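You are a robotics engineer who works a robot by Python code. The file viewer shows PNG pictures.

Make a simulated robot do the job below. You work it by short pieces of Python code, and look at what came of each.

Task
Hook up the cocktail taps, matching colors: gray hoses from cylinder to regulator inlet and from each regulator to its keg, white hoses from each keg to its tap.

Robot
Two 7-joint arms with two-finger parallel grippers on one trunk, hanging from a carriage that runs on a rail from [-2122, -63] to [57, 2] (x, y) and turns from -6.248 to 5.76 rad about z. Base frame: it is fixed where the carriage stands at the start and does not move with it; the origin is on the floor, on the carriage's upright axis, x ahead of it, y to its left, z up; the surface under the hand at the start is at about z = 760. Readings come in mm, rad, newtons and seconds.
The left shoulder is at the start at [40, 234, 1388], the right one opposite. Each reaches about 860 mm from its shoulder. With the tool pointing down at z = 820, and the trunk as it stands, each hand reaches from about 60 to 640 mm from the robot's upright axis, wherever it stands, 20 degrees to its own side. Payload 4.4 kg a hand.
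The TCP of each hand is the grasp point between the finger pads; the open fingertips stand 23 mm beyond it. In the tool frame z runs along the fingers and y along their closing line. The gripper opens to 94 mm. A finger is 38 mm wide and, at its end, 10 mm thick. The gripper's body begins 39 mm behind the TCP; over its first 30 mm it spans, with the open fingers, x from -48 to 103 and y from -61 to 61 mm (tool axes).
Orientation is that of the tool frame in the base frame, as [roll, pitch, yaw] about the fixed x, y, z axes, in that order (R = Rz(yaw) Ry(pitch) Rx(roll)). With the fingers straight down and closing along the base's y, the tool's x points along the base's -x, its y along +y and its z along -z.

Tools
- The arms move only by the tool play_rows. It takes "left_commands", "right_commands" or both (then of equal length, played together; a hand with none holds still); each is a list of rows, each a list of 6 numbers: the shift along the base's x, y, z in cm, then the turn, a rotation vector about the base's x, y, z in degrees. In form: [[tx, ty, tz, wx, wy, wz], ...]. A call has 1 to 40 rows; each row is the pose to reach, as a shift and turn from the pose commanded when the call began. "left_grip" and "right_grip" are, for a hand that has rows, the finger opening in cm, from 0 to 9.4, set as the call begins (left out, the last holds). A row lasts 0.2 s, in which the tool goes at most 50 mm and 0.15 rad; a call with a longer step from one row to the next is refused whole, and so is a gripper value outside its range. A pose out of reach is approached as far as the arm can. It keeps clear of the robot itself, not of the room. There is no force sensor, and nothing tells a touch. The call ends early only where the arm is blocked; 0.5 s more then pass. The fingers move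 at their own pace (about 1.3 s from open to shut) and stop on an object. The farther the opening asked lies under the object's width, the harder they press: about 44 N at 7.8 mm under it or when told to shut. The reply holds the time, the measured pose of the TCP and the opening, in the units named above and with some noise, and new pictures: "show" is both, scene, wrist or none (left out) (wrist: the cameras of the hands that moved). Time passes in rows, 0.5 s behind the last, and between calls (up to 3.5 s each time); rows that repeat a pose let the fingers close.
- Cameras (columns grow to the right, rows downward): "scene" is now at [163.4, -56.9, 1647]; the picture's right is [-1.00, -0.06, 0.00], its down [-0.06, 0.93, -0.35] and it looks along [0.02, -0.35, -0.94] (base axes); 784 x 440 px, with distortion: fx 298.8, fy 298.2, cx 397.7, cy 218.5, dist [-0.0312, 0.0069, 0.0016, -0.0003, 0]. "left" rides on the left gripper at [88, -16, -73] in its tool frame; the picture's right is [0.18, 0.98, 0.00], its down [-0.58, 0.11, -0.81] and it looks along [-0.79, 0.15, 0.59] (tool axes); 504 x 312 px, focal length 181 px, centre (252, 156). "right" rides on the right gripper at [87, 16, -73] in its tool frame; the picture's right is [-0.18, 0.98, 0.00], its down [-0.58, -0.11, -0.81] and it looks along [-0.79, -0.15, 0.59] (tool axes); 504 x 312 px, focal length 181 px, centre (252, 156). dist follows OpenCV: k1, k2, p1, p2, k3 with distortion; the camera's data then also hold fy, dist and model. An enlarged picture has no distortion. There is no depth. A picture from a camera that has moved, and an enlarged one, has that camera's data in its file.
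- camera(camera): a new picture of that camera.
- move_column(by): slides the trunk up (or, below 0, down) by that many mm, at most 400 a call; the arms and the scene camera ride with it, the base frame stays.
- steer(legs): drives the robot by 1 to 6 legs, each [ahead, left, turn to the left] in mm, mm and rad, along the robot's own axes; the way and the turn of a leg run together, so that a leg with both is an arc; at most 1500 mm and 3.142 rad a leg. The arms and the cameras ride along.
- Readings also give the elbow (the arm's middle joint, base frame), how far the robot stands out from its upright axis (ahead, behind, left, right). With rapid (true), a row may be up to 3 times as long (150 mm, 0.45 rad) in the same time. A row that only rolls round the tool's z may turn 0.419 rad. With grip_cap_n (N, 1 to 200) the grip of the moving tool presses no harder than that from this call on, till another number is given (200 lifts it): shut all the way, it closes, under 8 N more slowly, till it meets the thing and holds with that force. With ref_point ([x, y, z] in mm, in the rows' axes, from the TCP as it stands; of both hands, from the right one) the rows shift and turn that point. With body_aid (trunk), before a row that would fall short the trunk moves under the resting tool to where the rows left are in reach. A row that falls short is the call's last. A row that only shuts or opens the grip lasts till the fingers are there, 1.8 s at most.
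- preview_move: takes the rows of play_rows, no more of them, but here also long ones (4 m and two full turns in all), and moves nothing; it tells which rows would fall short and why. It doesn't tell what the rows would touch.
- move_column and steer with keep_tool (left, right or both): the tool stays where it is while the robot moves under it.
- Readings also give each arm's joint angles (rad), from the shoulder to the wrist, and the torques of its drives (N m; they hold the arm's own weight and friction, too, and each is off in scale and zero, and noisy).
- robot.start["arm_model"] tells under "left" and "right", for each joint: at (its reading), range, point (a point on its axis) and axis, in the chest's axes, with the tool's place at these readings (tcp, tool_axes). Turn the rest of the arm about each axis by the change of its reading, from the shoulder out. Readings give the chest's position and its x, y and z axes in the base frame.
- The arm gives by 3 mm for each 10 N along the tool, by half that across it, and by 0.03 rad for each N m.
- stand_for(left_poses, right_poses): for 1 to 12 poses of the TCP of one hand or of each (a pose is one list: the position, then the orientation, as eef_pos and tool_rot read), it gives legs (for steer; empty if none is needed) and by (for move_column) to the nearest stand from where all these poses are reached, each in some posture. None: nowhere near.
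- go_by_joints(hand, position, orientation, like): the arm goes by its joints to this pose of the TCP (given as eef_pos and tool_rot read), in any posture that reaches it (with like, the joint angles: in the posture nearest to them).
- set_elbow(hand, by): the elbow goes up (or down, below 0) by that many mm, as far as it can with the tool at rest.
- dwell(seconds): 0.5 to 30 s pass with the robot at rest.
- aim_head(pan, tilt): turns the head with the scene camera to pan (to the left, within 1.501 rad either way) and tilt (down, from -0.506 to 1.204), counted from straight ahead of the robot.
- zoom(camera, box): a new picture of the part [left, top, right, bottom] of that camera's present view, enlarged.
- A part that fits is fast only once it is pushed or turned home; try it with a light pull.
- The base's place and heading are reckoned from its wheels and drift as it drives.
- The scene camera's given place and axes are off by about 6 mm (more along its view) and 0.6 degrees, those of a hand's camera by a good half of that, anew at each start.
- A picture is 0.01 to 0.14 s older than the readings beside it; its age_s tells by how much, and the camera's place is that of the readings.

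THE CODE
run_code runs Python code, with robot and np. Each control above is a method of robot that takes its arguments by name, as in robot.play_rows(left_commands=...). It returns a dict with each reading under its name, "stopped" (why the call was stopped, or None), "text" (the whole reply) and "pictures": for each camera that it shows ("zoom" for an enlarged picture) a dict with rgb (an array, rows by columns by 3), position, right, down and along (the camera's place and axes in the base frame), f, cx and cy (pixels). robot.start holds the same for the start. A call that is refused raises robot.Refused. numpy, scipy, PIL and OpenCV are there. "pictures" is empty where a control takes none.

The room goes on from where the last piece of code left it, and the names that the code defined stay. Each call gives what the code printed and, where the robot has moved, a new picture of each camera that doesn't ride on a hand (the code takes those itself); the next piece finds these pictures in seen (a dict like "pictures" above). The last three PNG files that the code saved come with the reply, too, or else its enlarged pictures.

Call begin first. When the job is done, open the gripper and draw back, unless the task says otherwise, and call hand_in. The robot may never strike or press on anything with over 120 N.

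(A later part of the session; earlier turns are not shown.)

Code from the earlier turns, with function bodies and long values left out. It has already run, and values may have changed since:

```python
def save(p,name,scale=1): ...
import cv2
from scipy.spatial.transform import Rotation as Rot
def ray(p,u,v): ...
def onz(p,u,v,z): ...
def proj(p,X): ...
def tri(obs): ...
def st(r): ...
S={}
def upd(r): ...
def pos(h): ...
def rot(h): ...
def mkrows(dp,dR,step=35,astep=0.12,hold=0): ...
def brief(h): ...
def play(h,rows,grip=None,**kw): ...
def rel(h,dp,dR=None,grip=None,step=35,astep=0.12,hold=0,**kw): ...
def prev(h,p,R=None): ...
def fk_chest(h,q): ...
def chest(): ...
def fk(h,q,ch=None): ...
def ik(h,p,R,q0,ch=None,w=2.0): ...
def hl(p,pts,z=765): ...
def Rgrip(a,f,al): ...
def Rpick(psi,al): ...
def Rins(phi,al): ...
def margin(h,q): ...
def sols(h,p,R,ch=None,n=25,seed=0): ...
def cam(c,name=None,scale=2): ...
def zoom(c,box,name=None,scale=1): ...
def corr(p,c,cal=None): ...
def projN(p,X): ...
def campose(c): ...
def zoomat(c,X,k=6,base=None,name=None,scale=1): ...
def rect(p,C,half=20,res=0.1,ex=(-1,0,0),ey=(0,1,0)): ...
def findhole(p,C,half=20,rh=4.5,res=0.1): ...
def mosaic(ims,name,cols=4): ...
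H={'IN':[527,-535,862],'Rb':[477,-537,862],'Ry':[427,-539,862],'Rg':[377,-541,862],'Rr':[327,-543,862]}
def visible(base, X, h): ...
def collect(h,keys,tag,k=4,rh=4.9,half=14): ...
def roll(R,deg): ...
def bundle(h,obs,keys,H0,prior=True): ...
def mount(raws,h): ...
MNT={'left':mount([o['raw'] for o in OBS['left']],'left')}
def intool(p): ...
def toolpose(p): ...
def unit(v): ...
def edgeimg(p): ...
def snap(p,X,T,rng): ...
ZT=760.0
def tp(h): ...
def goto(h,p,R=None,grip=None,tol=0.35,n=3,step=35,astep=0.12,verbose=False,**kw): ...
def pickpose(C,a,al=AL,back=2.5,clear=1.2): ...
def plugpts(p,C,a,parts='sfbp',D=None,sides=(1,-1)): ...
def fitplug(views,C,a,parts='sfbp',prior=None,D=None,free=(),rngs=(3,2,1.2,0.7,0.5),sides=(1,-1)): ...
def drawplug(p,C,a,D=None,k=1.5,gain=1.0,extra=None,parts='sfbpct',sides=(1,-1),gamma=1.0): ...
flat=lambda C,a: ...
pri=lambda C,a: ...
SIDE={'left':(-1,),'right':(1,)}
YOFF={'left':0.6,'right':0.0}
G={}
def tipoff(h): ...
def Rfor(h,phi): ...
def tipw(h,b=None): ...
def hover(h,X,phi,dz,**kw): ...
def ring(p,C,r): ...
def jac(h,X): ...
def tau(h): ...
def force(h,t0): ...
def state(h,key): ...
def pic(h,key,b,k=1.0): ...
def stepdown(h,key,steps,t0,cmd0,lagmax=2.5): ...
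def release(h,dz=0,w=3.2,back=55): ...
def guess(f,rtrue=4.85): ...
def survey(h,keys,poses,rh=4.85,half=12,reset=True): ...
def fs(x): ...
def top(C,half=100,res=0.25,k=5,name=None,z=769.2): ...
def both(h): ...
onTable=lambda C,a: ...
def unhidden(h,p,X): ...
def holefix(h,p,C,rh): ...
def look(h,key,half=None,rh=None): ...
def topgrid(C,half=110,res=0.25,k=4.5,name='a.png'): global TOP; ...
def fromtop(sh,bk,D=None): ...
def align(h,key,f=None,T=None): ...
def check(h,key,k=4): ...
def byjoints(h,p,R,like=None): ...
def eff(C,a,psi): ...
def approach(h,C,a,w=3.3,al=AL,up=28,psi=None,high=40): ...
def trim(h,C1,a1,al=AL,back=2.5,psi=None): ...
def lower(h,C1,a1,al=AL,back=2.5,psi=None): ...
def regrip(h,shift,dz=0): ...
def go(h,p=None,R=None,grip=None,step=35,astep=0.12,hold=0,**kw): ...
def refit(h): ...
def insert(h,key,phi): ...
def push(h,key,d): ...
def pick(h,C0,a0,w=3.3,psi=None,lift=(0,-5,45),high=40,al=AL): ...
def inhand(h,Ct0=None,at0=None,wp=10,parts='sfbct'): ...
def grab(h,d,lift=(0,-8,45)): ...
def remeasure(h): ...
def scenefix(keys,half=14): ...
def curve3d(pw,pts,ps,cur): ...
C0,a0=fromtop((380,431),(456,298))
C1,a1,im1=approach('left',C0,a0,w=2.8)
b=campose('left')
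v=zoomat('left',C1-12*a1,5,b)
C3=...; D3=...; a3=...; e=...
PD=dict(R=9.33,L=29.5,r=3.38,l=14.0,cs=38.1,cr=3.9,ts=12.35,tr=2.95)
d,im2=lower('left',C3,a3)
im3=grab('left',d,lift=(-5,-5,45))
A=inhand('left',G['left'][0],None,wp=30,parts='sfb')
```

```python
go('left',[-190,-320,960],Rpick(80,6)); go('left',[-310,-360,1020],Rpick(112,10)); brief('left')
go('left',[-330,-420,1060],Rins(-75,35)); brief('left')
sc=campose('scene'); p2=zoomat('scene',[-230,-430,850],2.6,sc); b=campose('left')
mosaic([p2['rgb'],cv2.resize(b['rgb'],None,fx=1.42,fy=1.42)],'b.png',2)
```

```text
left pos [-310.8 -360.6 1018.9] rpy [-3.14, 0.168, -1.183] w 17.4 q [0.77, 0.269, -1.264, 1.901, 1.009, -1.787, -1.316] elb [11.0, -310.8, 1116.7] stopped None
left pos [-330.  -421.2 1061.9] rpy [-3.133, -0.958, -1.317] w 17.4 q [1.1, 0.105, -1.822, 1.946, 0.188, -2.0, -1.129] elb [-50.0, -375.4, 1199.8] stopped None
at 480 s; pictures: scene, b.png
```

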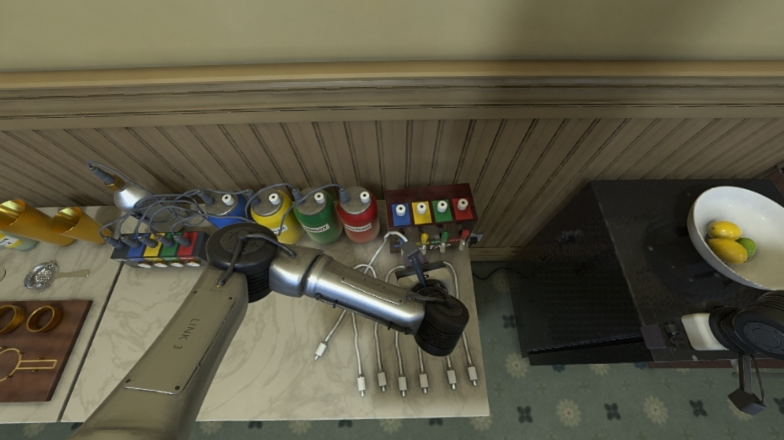

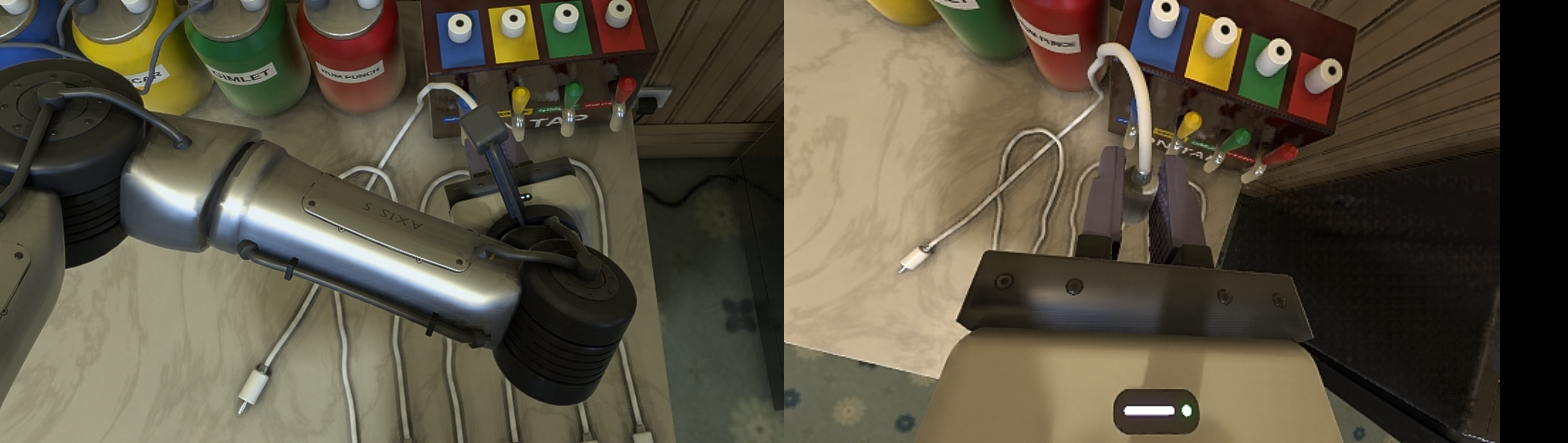

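```python
go('left',[-295,-500,1060],Rins(-88,12)); hover('left',H['Tb']+np.array([0,30,0]),-88,35); brief('left')
def remeasure(h,parts='sfb'):
    A2=inhand(h,G[h][0],None,wp=30,parts=parts); Ct=(A2[0]+G[h][0])/2; at=unit(A2[1]+G[h][1])
    w=unit(Ct-corr(dict(position=MNT[h][0],right=MNT[h][1].as_matrix()[:,0],down=MNT[h][1].as_matrix()[:,1],along=MNT[h][1].as_matrix()[:,2]),h)['position'])
    Ct=Ct+w*((np.array([-22.3,YOFF[h],18.9])-Ct)@w)*0.4; G[h]=(Ct,at); print('G',Ct,at)
def refit(h):
    Ct0,at0=G[h]; b=campose(h); c_,R_=toolpose(b); v=intool(zoomat(h,c_+R_.apply(Ct0+[8,0,-1]),5,b)); w=unit(Ct0-v['position'])
    pri=lambda C,a:np.r_[((C-Ct0)@w)*3,(a-at0)*30]
    Ct,at,_,e=fitplug([v],Ct0,at0,'sf',prior=pri,sides=SIDE[h],rngs=(1.0,0.7,0.5))
    dt=Ct+14*at-Ct0-14*at0; print('refit: tip moved',dt,'fit',round(e,3))
    if np.linalg.norm(dt)>1.2: raise RuntimeError('plug moved in the hand')
    G[h]=(Ct,at)
remeasure('left'); hover('left',H['Tb'],-88,20,step=15,hold=1); refit('left'); f,T,im=look('left','Tb')
d,ims=align('left','Tb',f,T); b=campose('left'); mosaic([im]+ims+[b['rgb']],'a.png',2)
```

```text
left pos [-300.1 -555.8 1042.4] rpy [-3.114, -1.456, -1.561] w 17.4 q [1.229, 0.152, -2.093, 1.625, -0.26, -1.628, -1.044] elb [-26.7, -393.2, 1235.7] stopped None
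in hand [-22.62   0.72  19.2 ] [-0.99  0.    0.1 ] pitch 6.0 fit 0.055
G [-22.61   0.67  19.13] [-0.99 -0.    0.11]
refit: tip moved [0.05 0.23 0.02] fit 0.041
hole [-300.52 -602.65  967.93] n 58 score 0.57 fit 0.093 d [ -1.51  -2.33 -21.07] axis [   0.2   -0.1 -100. ]
hole [-298.52 -602.41  968.78] n 33 score 0.58 fit 0.037 d [  0.52  -0.49 -10.23] axis [   0.2   -0.2 -100. ]
hole [-298.94 -603.1   968.39] n 37 score 0.55 fit 0.042 d [-0.71 -0.23 -5.45] axis [   0.2   -0.3 -100. ]
at 486 s; pictures: scene, a.png
```

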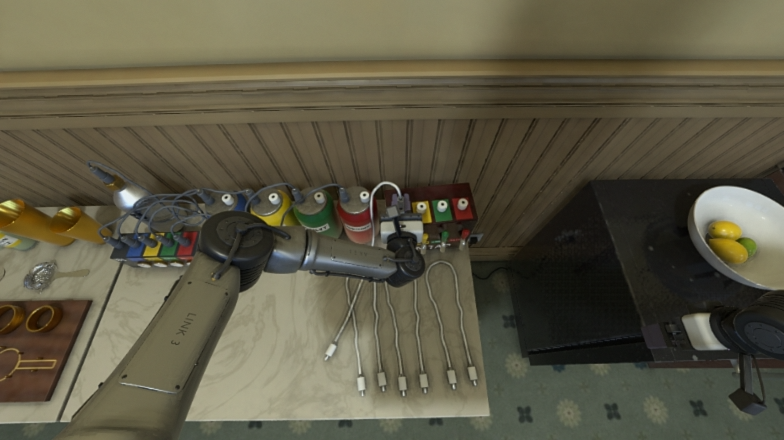

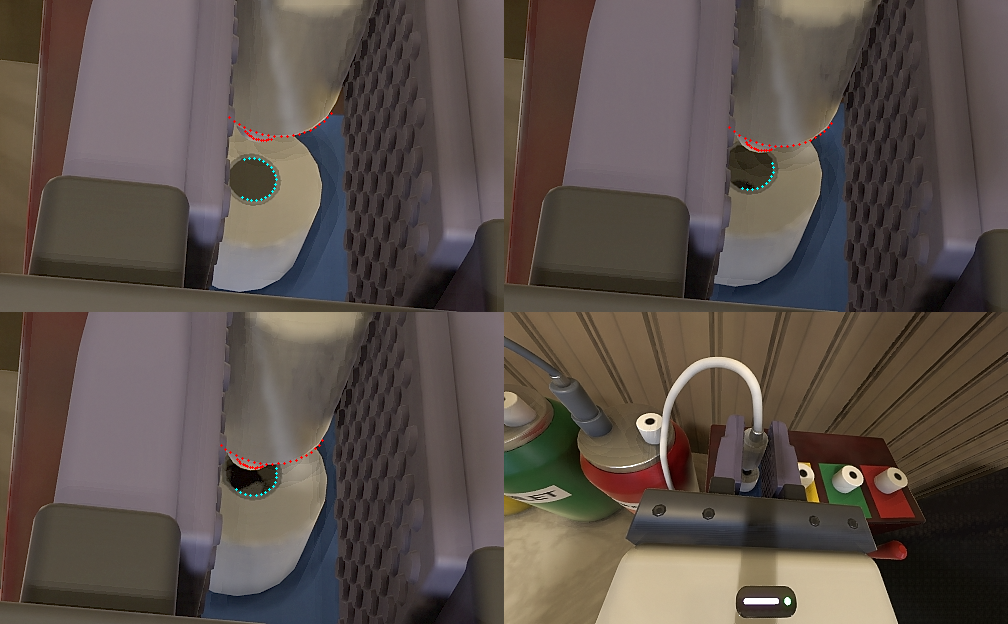

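```python
ok,c,ims2=push('left','Tb',d); mosaic(ims2,'a.png',3)
```

```text
cmd -5.0 tip-hole [-1.2   0.56 -5.84] lag -0.8 F [-1.29 -4.32 -4.72]
  cmd -11.0 tip-hole [-0.71  0.42 -9.49] lag 1.5 F [ -2.62  -9.47 -14.21]
  cmd -19.5 tip-hole [ -1.22  -0.24 -13.56] lag 5.9 F [ -2.58  -7.85 -22.09]
  cmd -22.5 tip-hole [ -1.36  -0.6  -13.28] lag 9.2 F [ -4.15 -13.48 -29.81]
  cmd -11.6 tip-hole [ -1.04  -0.15 -13.63] lag -2.0 F [-0.87 -4.64 -0.3 ]
  cmd -19.6 tip-hole [ -1.26  -0.34 -12.94] lag 6.7 F [ -3.31  -9.99 -23.32]
  cmd -13.8 tip-hole [ -0.76   0.13 -13.47] lag 0.4 F [-1.29 -3.8  -5.34]
seat -13.4 holds
at 493 s; pictures: scene, a.png
```

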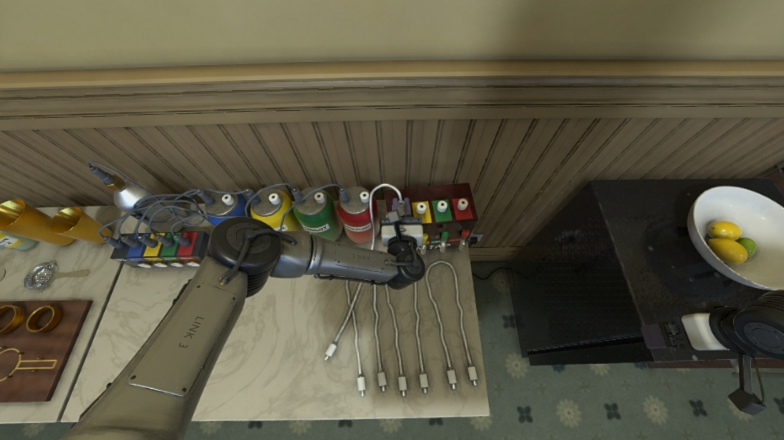

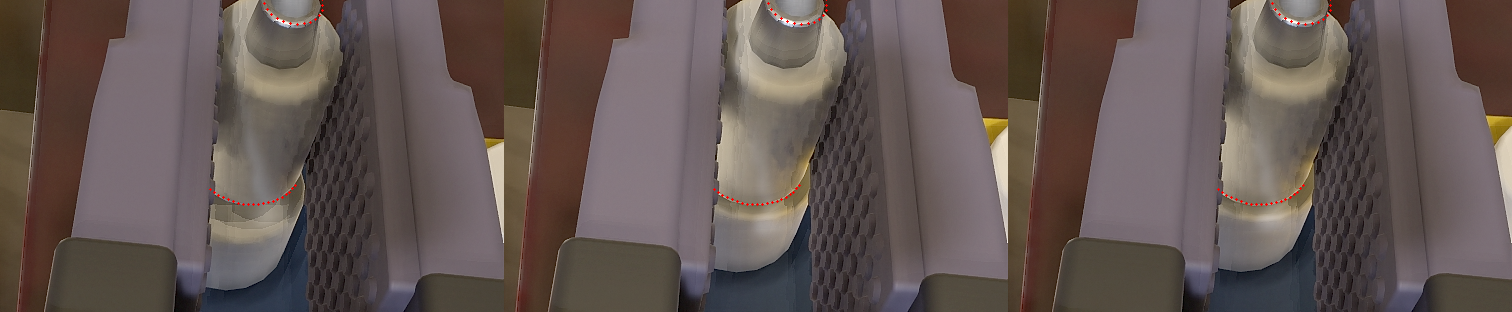

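```python
release('left'); im=check('left','Tb'); 
go('left',[-250,-450,1050],Rins(-95,15)); go('left',[-100,-380,1050],Rins(-95,40)); byjoints('left',[100,-280,1000],Rpick(90,6))
sc=campose('scene'); p=zoomat('scene',[-200,-430,800],2.2,sc); mosaic([im,p['rgb']],'a.png',2)
topgrid([-220,-230],name='b.png')
```

```text
like [ 0.64  1.44 -1.33  2.23  1.11 -1.19 -2.29] 0.02
left pos [ 101.5 -279.5  999.8] rpy [3.138, 0.107, -1.566] w 32.3 q [0.679, 1.445, -1.363, 2.229, 1.127, -1.187, -2.29] elb [304.8, -93.6, 1317.7] stopped None
at 500 s; pictures: scene, a.png, b.png
```

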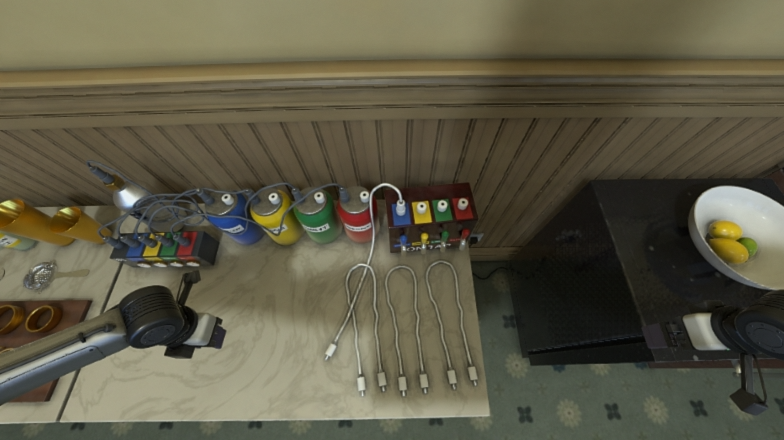

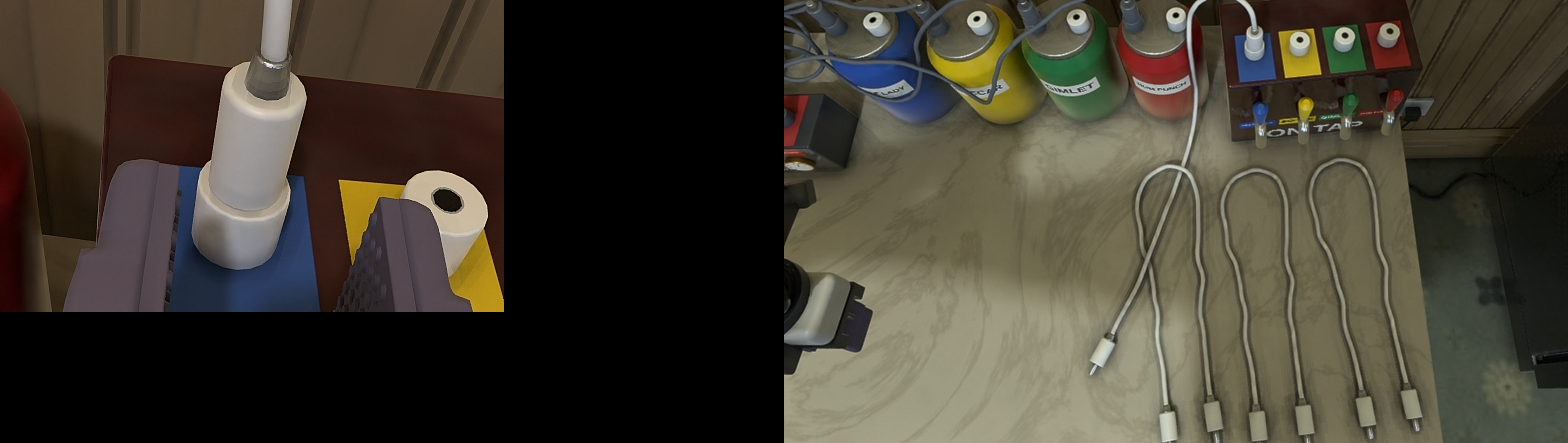

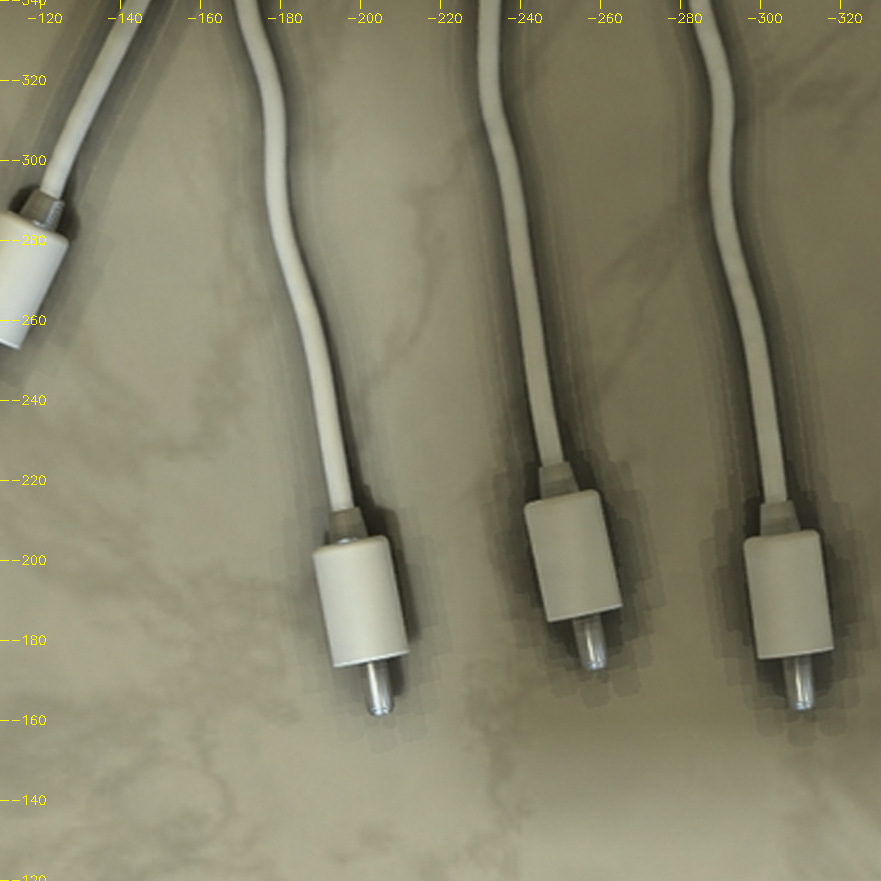

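```python
def grab(h,d,lift=(0,-8,45)):
    assert np.linalg.norm(d)<5
    rel(h,d,hold=1); play(h,[[0,0,0,0,0,0]]*4,grip=0); rel(h,lift,step=15,hold=1); print('w',S[h+'_grip_width'])
    A1=inhand(h,parts='sfbc'); A2=inhand(h,A1[0],None,wp=30,parts='sfb'); G[h]=(A1[0]*0.3+A2[0]*0.7,unit(A1[1]*0.3+A2[1]*0.7)); return cv2.resize(A2[2],(504,312))
C0,a0=fromtop((585,614),(554,464))
go('left',[-200,-230,920],Rpick(98,6)); pick('left',C0,a0,w=3.1); brief('left')
go('left',[-220,-260,940],Rpick(95,6)); go('left',[-60,-330,1020],Rpick(80,6)); go('left',[40,-430,1040],Rins(-95,35)); hover('left',H['Wy']+np.array([0,110,0]),-90,25); brief('left')
sc=campose('scene'); p2=zoomat('scene',[-100,-430,850],2.4,sc); b=campose('left')
mosaic([p2['rgb'],cv2.resize(b['rgb'],None,fx=1.42,fy=1.42)],'b.png',2)
```

```text
top [-256.25 -186.5   769.2 ] -> [-256.08 -186.37  769.2 ] [-0.21  0.98 -0.  ] 0.11
seen [-257.4  -188.48  770.33] [-0.21  0.98 -0.  ] 0.029 guess off [-1.32 -2.11  1.13]
low [-256.67 -187.5   769.51] [-0.21  0.98  0.  ] 0.019 in tool [-22.5    1.71  19.47] z 786.7
  trim [-1.18  0.45 -0.41]
w 17.5
in hand [-22.74   0.52  18.74] [-0.99 -0.    0.1 ] pitch 6.0 fit 0.038
in hand [-22.59   0.47  18.61] [-0.99 -0.    0.11] pitch 6.0 fit 0.026
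left pos [-251.3 -218.4  831.5] rpy [3.142, 0.109, -1.364] w 17.5 q [0.4, 0.442, -1.504, 1.885, 0.538, -1.47, -1.494] elb [70.8, -184.3, 1052.1] stopped None
left pos [  40.9 -508.1 1032.3] rpy [-3.099, -1.464, -1.612] w 17.5 q [0.305, 1.028, -0.993, 1.918, -0.904, -0.827, -1.227] elb [244.2, -121.8, 1173.7] stopped None
at 518 s; pictures: scene, a.png, b.png
```

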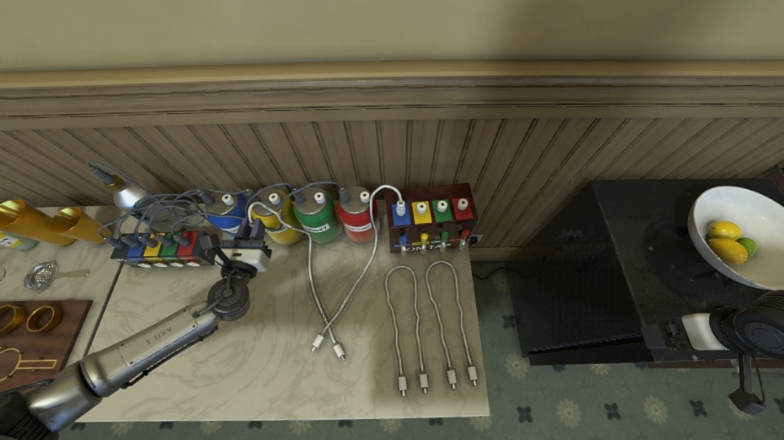

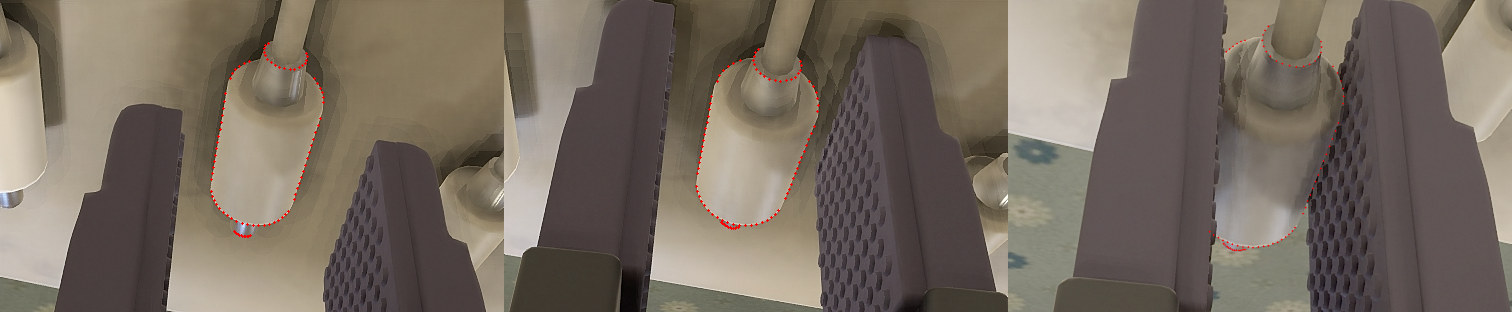

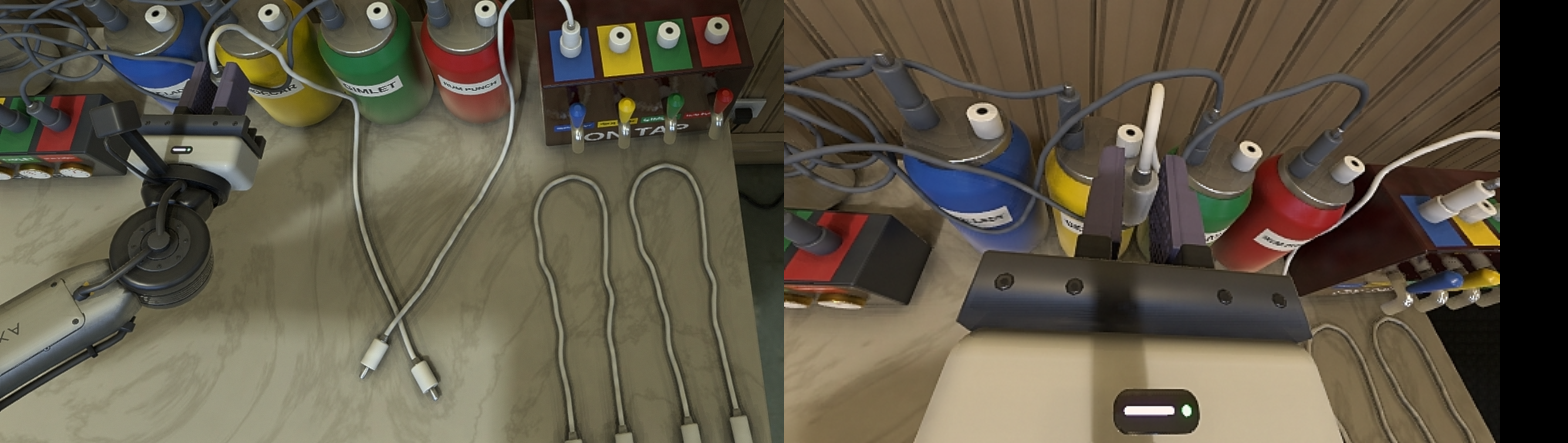

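```python
hover('left',H['Wy']+np.array([90,90,0]),-100,30); hover('left',H['Wy']+np.array([40,65,0]),-100,20); b1=campose('left')
hover('left',H['Wy']+np.array([0,45,0]),-92,14,step=15); brief('left'); b=campose('left')
sc=campose('scene'); p2=zoomat('scene',[-50,-520,900],3,sc,'a.png',1.3)
mosaic([cv2.resize(x['rgb'],None,fx=1.5,fy=1.5) for x in (b1,b)],'b.png',2)
```

```text
left pos [  42.3 -574.7 1020.6] rpy [3.091, -1.463, -1.554] w 17.5 q [0.417, 0.913, -0.974, 1.703, -0.902, -0.654, -1.213] elb [219.9, -160.2, 1155.9] stopped None
at 522 s; pictures: scene, a.png, b.png
```

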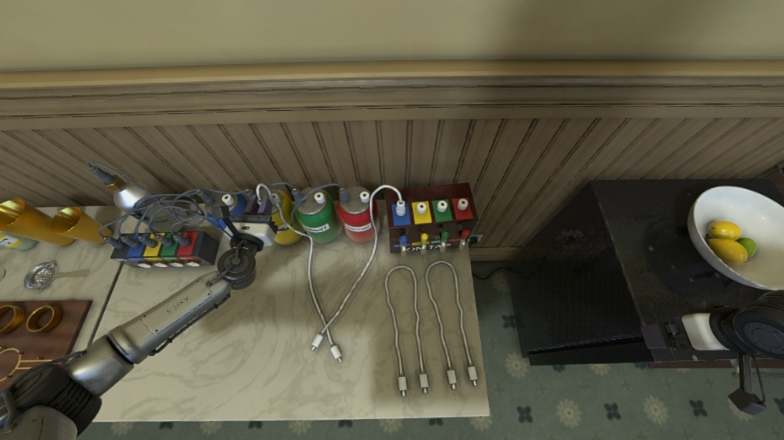

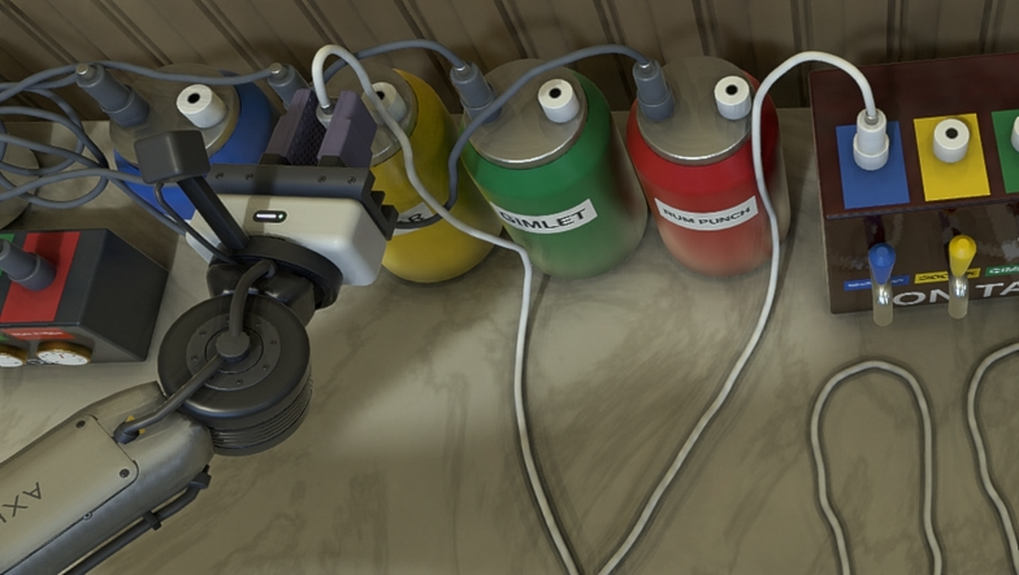

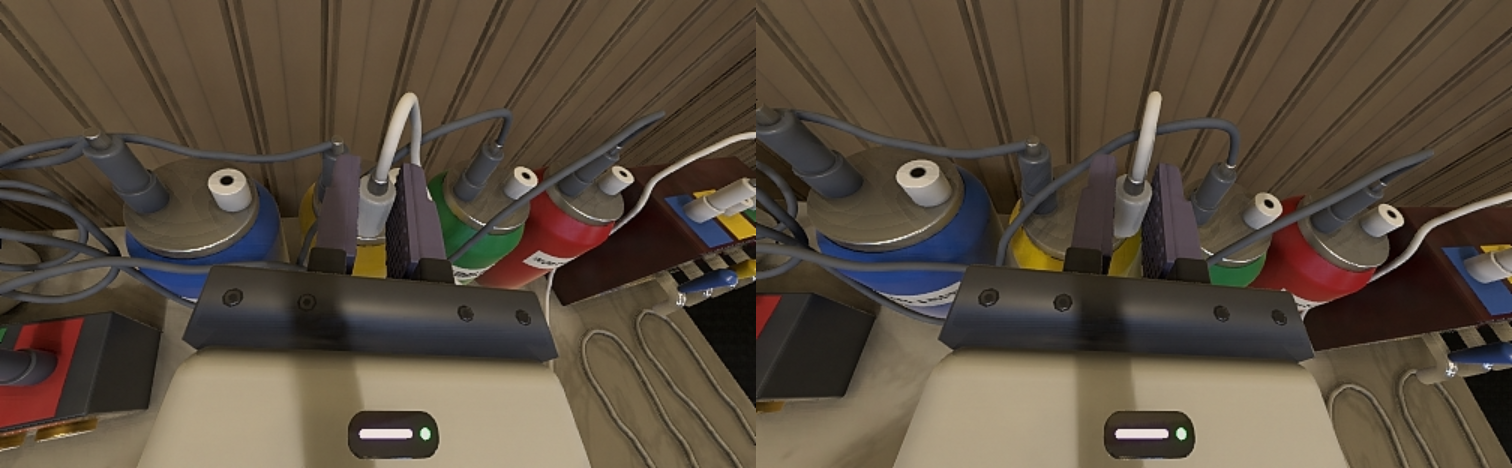

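```python
hover('left',H['Wy']+np.array([30,130,0]),-95,70)
R0=rot('left'); p0_=pos('left')
go('left',p0_+[40,0,10],Rot.from_rotvec([0,-np.radians(60),0])*Rins(-110,6)); b1=campose('left'); brief('left')
go('left',p0_+[60,-20,0],Rfor('left',-115)); 
hover('left',H['Wy']+np.array([15,60,0]),-112,16); brief('left'); b=campose('left')
sc=campose('scene'); p2=zoomat('scene',[-50,-520,900],3,sc,'a.png',1.3)
mosaic([cv2.resize(x['rgb'],None,fx=1.5,fy=1.5) for x in (b1,b)],'b.png',2)
```

```text
left pos [ 113.9 -488.1 1088.9] rpy [-1.977, -0.481, -3.027] w 17.5 q [0.56, 1.381, -1.182, 2.063, -0.464, -0.609, -2.367] elb [298.7, -105.6, 1295.4] stopped None
left pos [  62.1 -560.7 1021.9] rpy [-3.119, -1.471, -1.976] w 17.5 q [0.307, 0.979, -0.803, 1.614, -1.833, -0.258, -0.34] elb [239.8, -130.9, 1165.5] stopped None
at 530 s; pictures: scene, a.png, b.png
```

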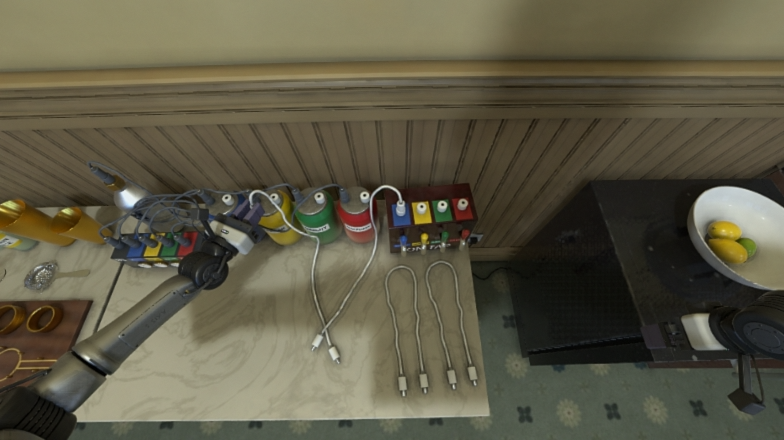

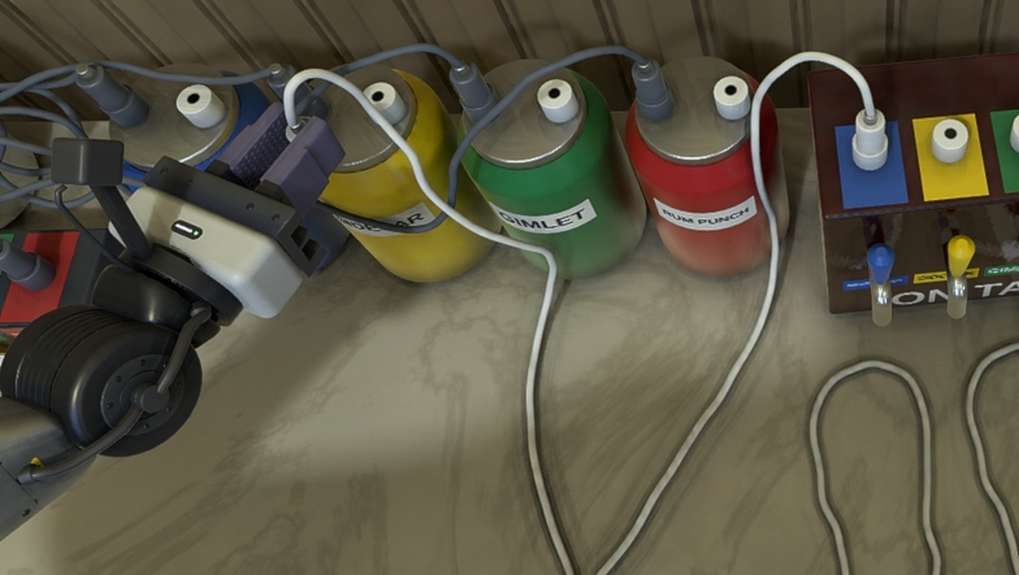

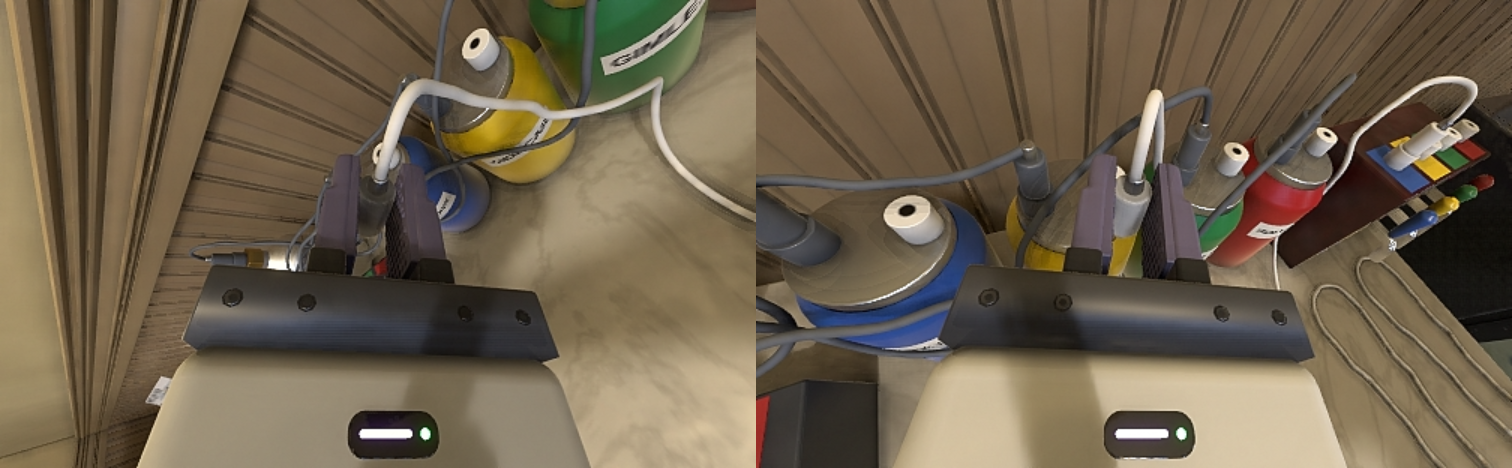

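```python
remeasure('left')
hover('left',H['Wy']+np.array([-8,35,0]),-115,13,step=12); b1=campose('left'); sc=campose('scene'); p1=zoomat('scene',[20,-610,990],6,sc)
hover('left',H['Wy']+np.array([-6,10,0]),-115,12,step=10); hover('left',H['Wy'],-115,12,step=10,hold=1); brief('left'); b=campose('left')
sc=campose('scene'); p2=zoomat('scene',[20,-610,990],6,sc); mosaic([p1['rgb'],p2['rgb']],'a.png',2)
f,T,im=look('left','Wy')
mosaic([b1['rgb'],b['rgb'],im],'b.png',3)
```

```text
in hand [-22.21   0.46  18.45] [-0.99  0.    0.1 ] pitch 5.9 fit 0.051
G [-22.46   0.47  18.58] [-0.99  0.    0.1 ]
left pos [  48.9 -621.9 1019.6] rpy [3.133, -1.465, -1.996] w 17.5 q [0.613, 0.911, -1.094, 1.4, -2.046, -0.295, -0.023] elb [216.8, -200.3, 1174.4] stopped None
hole [  40.78 -633.95  969.23] n 64 score 0.57 fit 0.077 d [ -0.91   1.94 -12.13] axis [  -0.     0.1 -100. ]
at 533 s; pictures: scene, a.png, b.png
```

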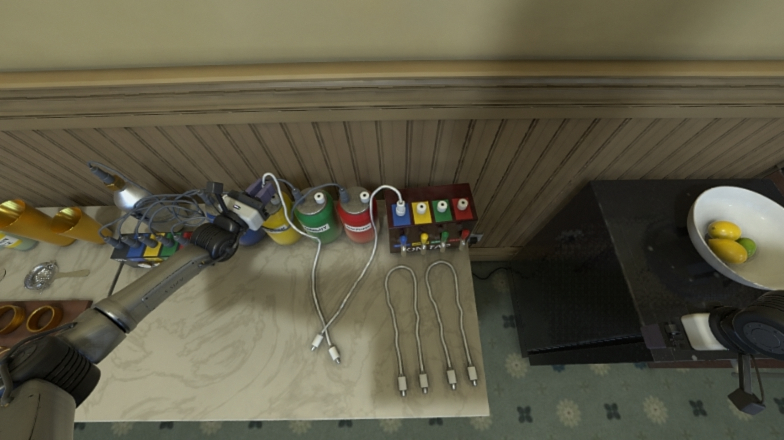

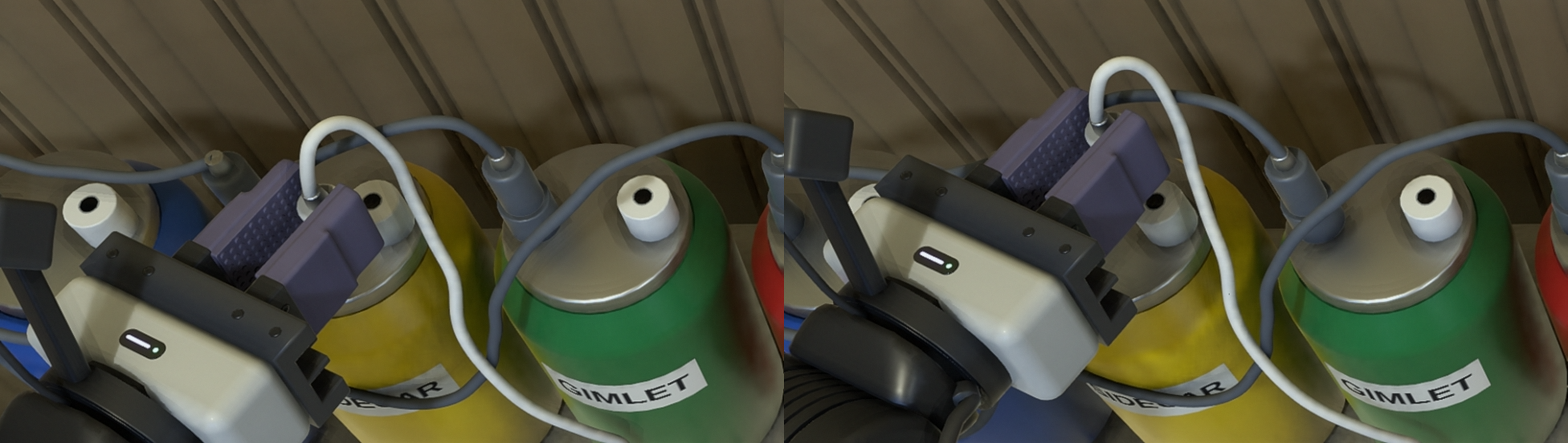

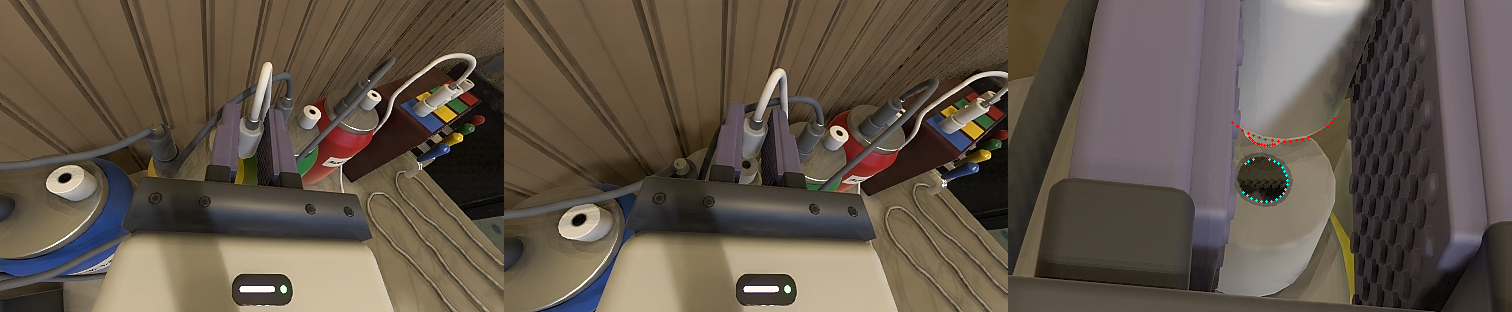

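```python
d,ims=align('left','Wy',f,T); mosaic(ims,'a.png',3)
ok,c,ims2=push('left','Wy',d); mosaic(ims+ims2,'a.png',3); brief('left')
```

```text
hole [  40.44 -632.83  969.88] n 39 score 0.58 fit 0.037 d [ -0.15   0.15 -10.88] axis [  -0.1    0.2 -100. ]
hole [  41.75 -634.32  969.24] n 33 score 0.6 fit 0.042 d [ 0.63  0.35 -4.35] axis [  -0.     0.1 -100. ]
  cmd -5.0 tip-hole [-0.63  0.82 -4.03] lag 1.0 F [ 0.33 -2.98 -4.98]
  cmd -11.0 tip-hole [-0.69  1.42 -7.98] lag 3.0 F [ 0.28 -6.02 -9.84]
  cmd -19.5 tip-hole [  0.01   1.17 -14.24] lag 5.3 F [  0.86 -11.44 -18.94]
  cmd -22.5 tip-hole [ -0.36   1.69 -13.88] lag 8.6 F [  2.38 -11.24 -24.3 ]
  cmd -12.3 tip-hole [ -0.2    1.56 -13.22] lag -1.0 F [-0.15  1.15  4.72]
  cmd -20.3 tip-hole [ -0.62   1.74 -14.01] lag 6.3 F [ -0.75 -10.99 -17.17]
  cmd -14.5 tip-hole [ -0.75   0.76 -13.99] lag 0.5 F [-0.05 -3.05 -2.44]
seat -14.1 holds
left pos [  48.5 -618.7  993.5] rpy [3.138, -1.472, -2.004] w 17.5 q [0.618, 0.88, -1.152, 1.328, -2.086, -0.372, 0.019] elb [210.3, -206.2, 1169.6] stopped None
at 542 s; pictures: scene, a.png
```

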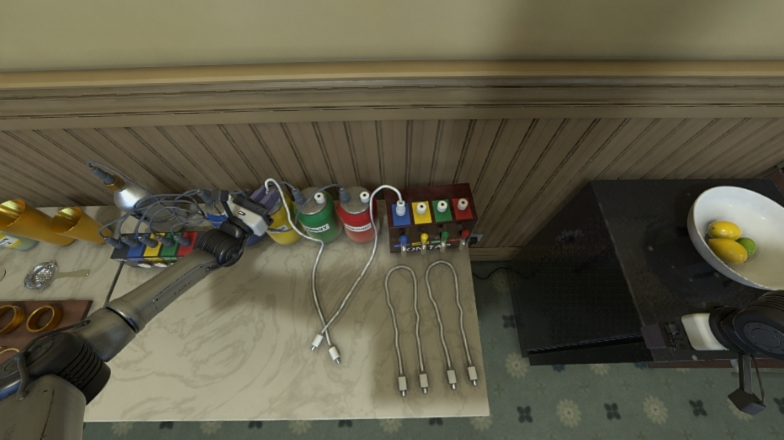

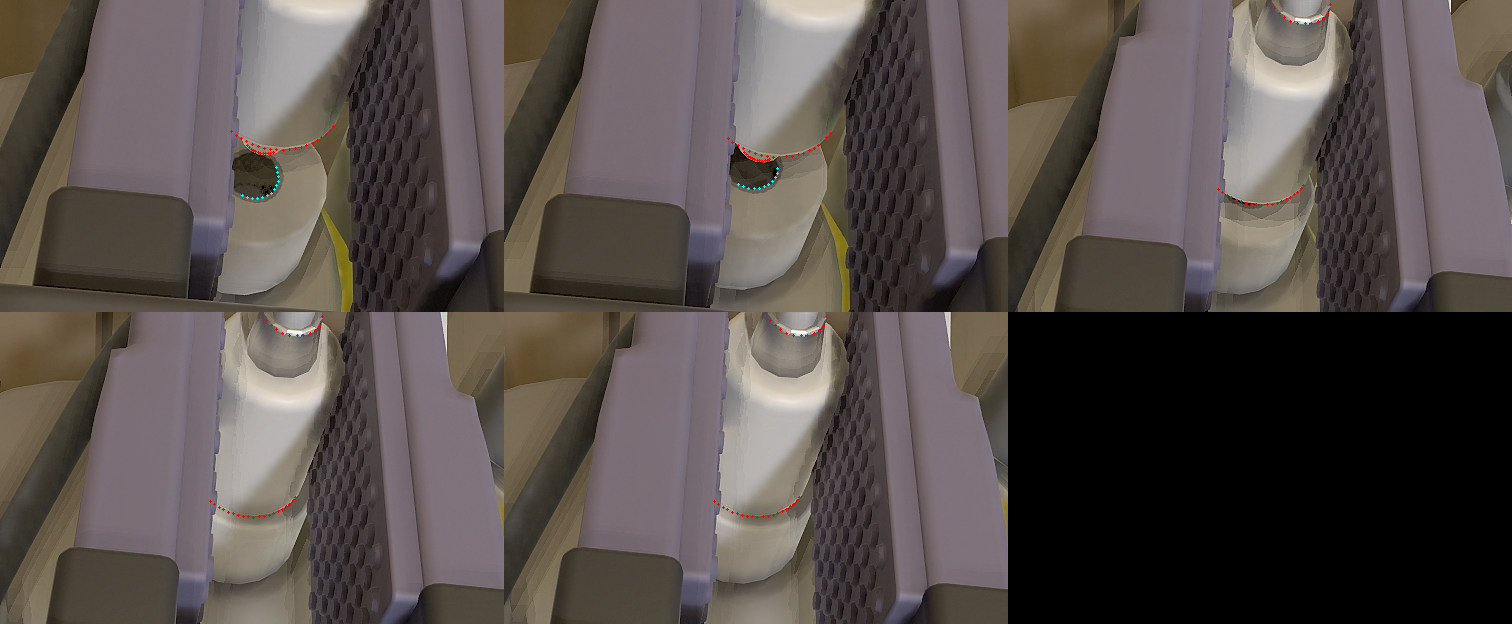

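```python
release('left',w=2.9); im=check('left','Wy'); 
go('left',[90,-480,1040],Rins(-100,15)); go('left',[130,-330,1020],Rins(-90,55)); brief('left')
sc=campose('scene'); p=zoomat('scene',[-70,-480,850],2.2,sc); mosaic([im,p['rgb']],'a.png',2)
topgrid([-100,-300],name='b.png')
```

```text
left pos [ 128.9 -329.  1022.8] rpy [-3.141, -0.614, -1.573] w 29.4 q [0.201, 1.599, -1.066, 2.29, 0.147, -0.691, -1.681] elb [315.7, -61.3, 1359.3] stopped None
at 547 s; pictures: scene, a.png, b.png
```

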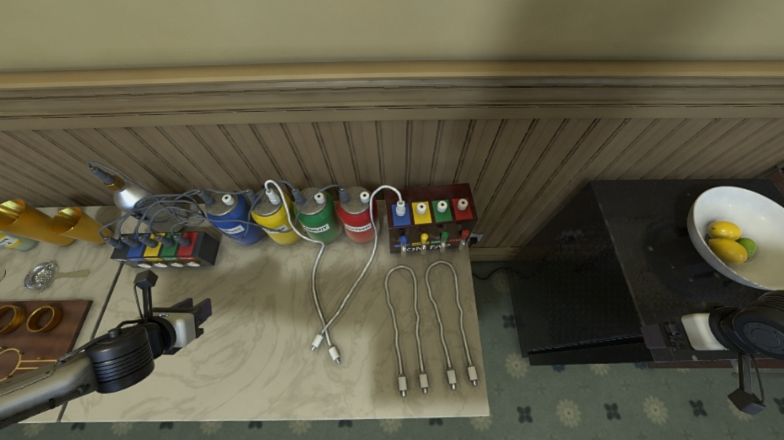

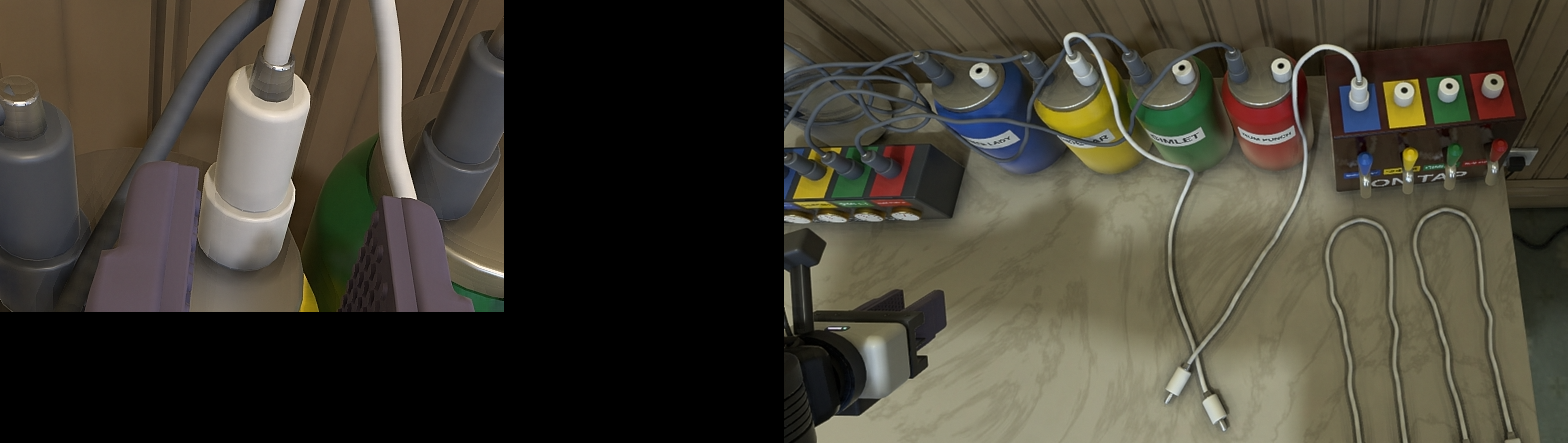

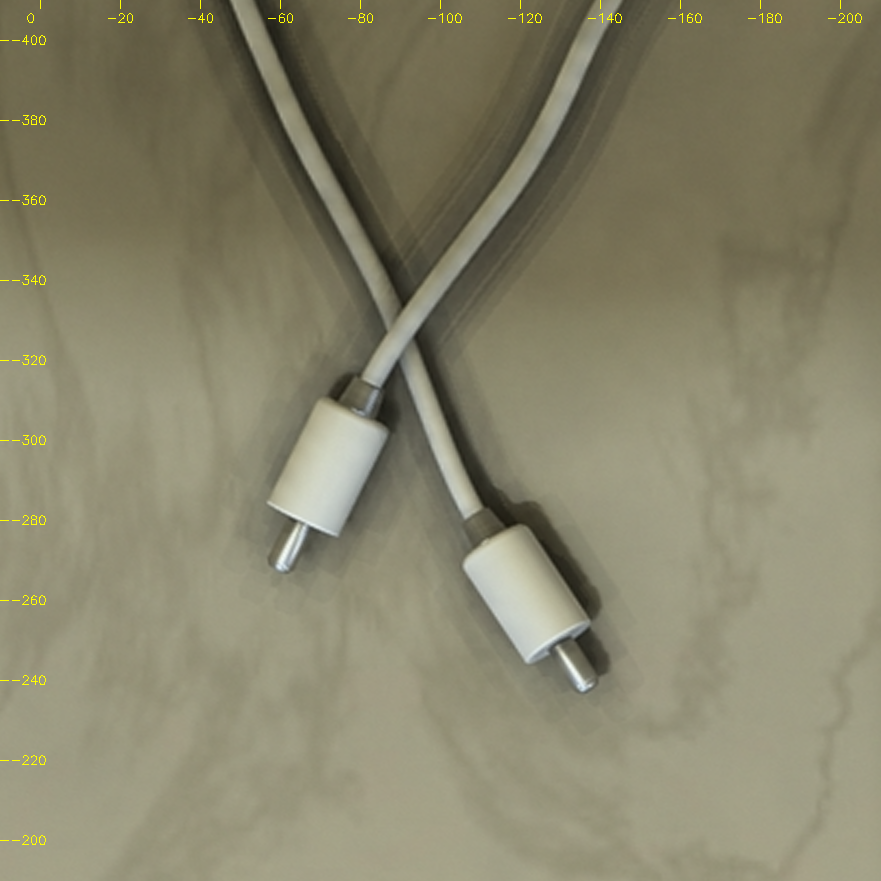

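```python
C0,a0=fromtop((559,642),(476,513))
go('left',[-80,-280,920],Rpick(115,6)); pick('left',C0,a0,w=2.9,lift=(0,0,5)); brief('left')
pp,Rp=pickpose([-205,-300,769],[-0.57,0.82,0]); go('left',pp+[0,0,5],Rp,step=12)
def putdown(h,w=3.0,up=70):
    b,c_,R_=both(h); Ct,at=G[h]; zc=(c_+R_.apply(Ct-15*at))[2]
    rel(h,[0,0,ZT+9.2+0.3-zc],step=10,hold=1); play(h,[[0,0,0,0,0,0]]*3,grip=w); rel(h,[0,0,up],step=20)
putdown('left'); go('left',[100,-300,1000],Rpick(90,6))
topgrid([-130,-320],name='b.png')
```

```text
top [-129.75 -249.5   769.2 ] -> [-130.01 -249.74  769.2 ] [-0.58  0.82 -0.  ] 0.23
seen [-130.55 -250.71  769.89] [-0.56  0.83 -0.  ] 0.032 guess off [-0.54 -0.98  0.69]
low [-130.42 -250.38  769.09] [-0.55  0.83  0.  ] 0.022 in tool [-21.88  -0.06  18.17] z 785.2
  trim [0.5  0.17 0.95]
w 17.4
in hand [-22.87   0.44  19.75] [-1.  -0.   0.1] pitch 5.6 fit 0.025
in hand [-22.58   0.43  19.57] [-0.99  0.    0.1 ] pitch 5.9 fit 0.031
left pos [-115.8 -270.5  792. ] rpy [-3.141, 0.107, -0.98] w 17.4 q [0.22, 0.675, -1.164, 1.794, 0.59, -1.265, -1.525] elb [149.4, -124.5, 1077.5] stopped None
at 563 s; pictures: scene, a.png, b.png
```

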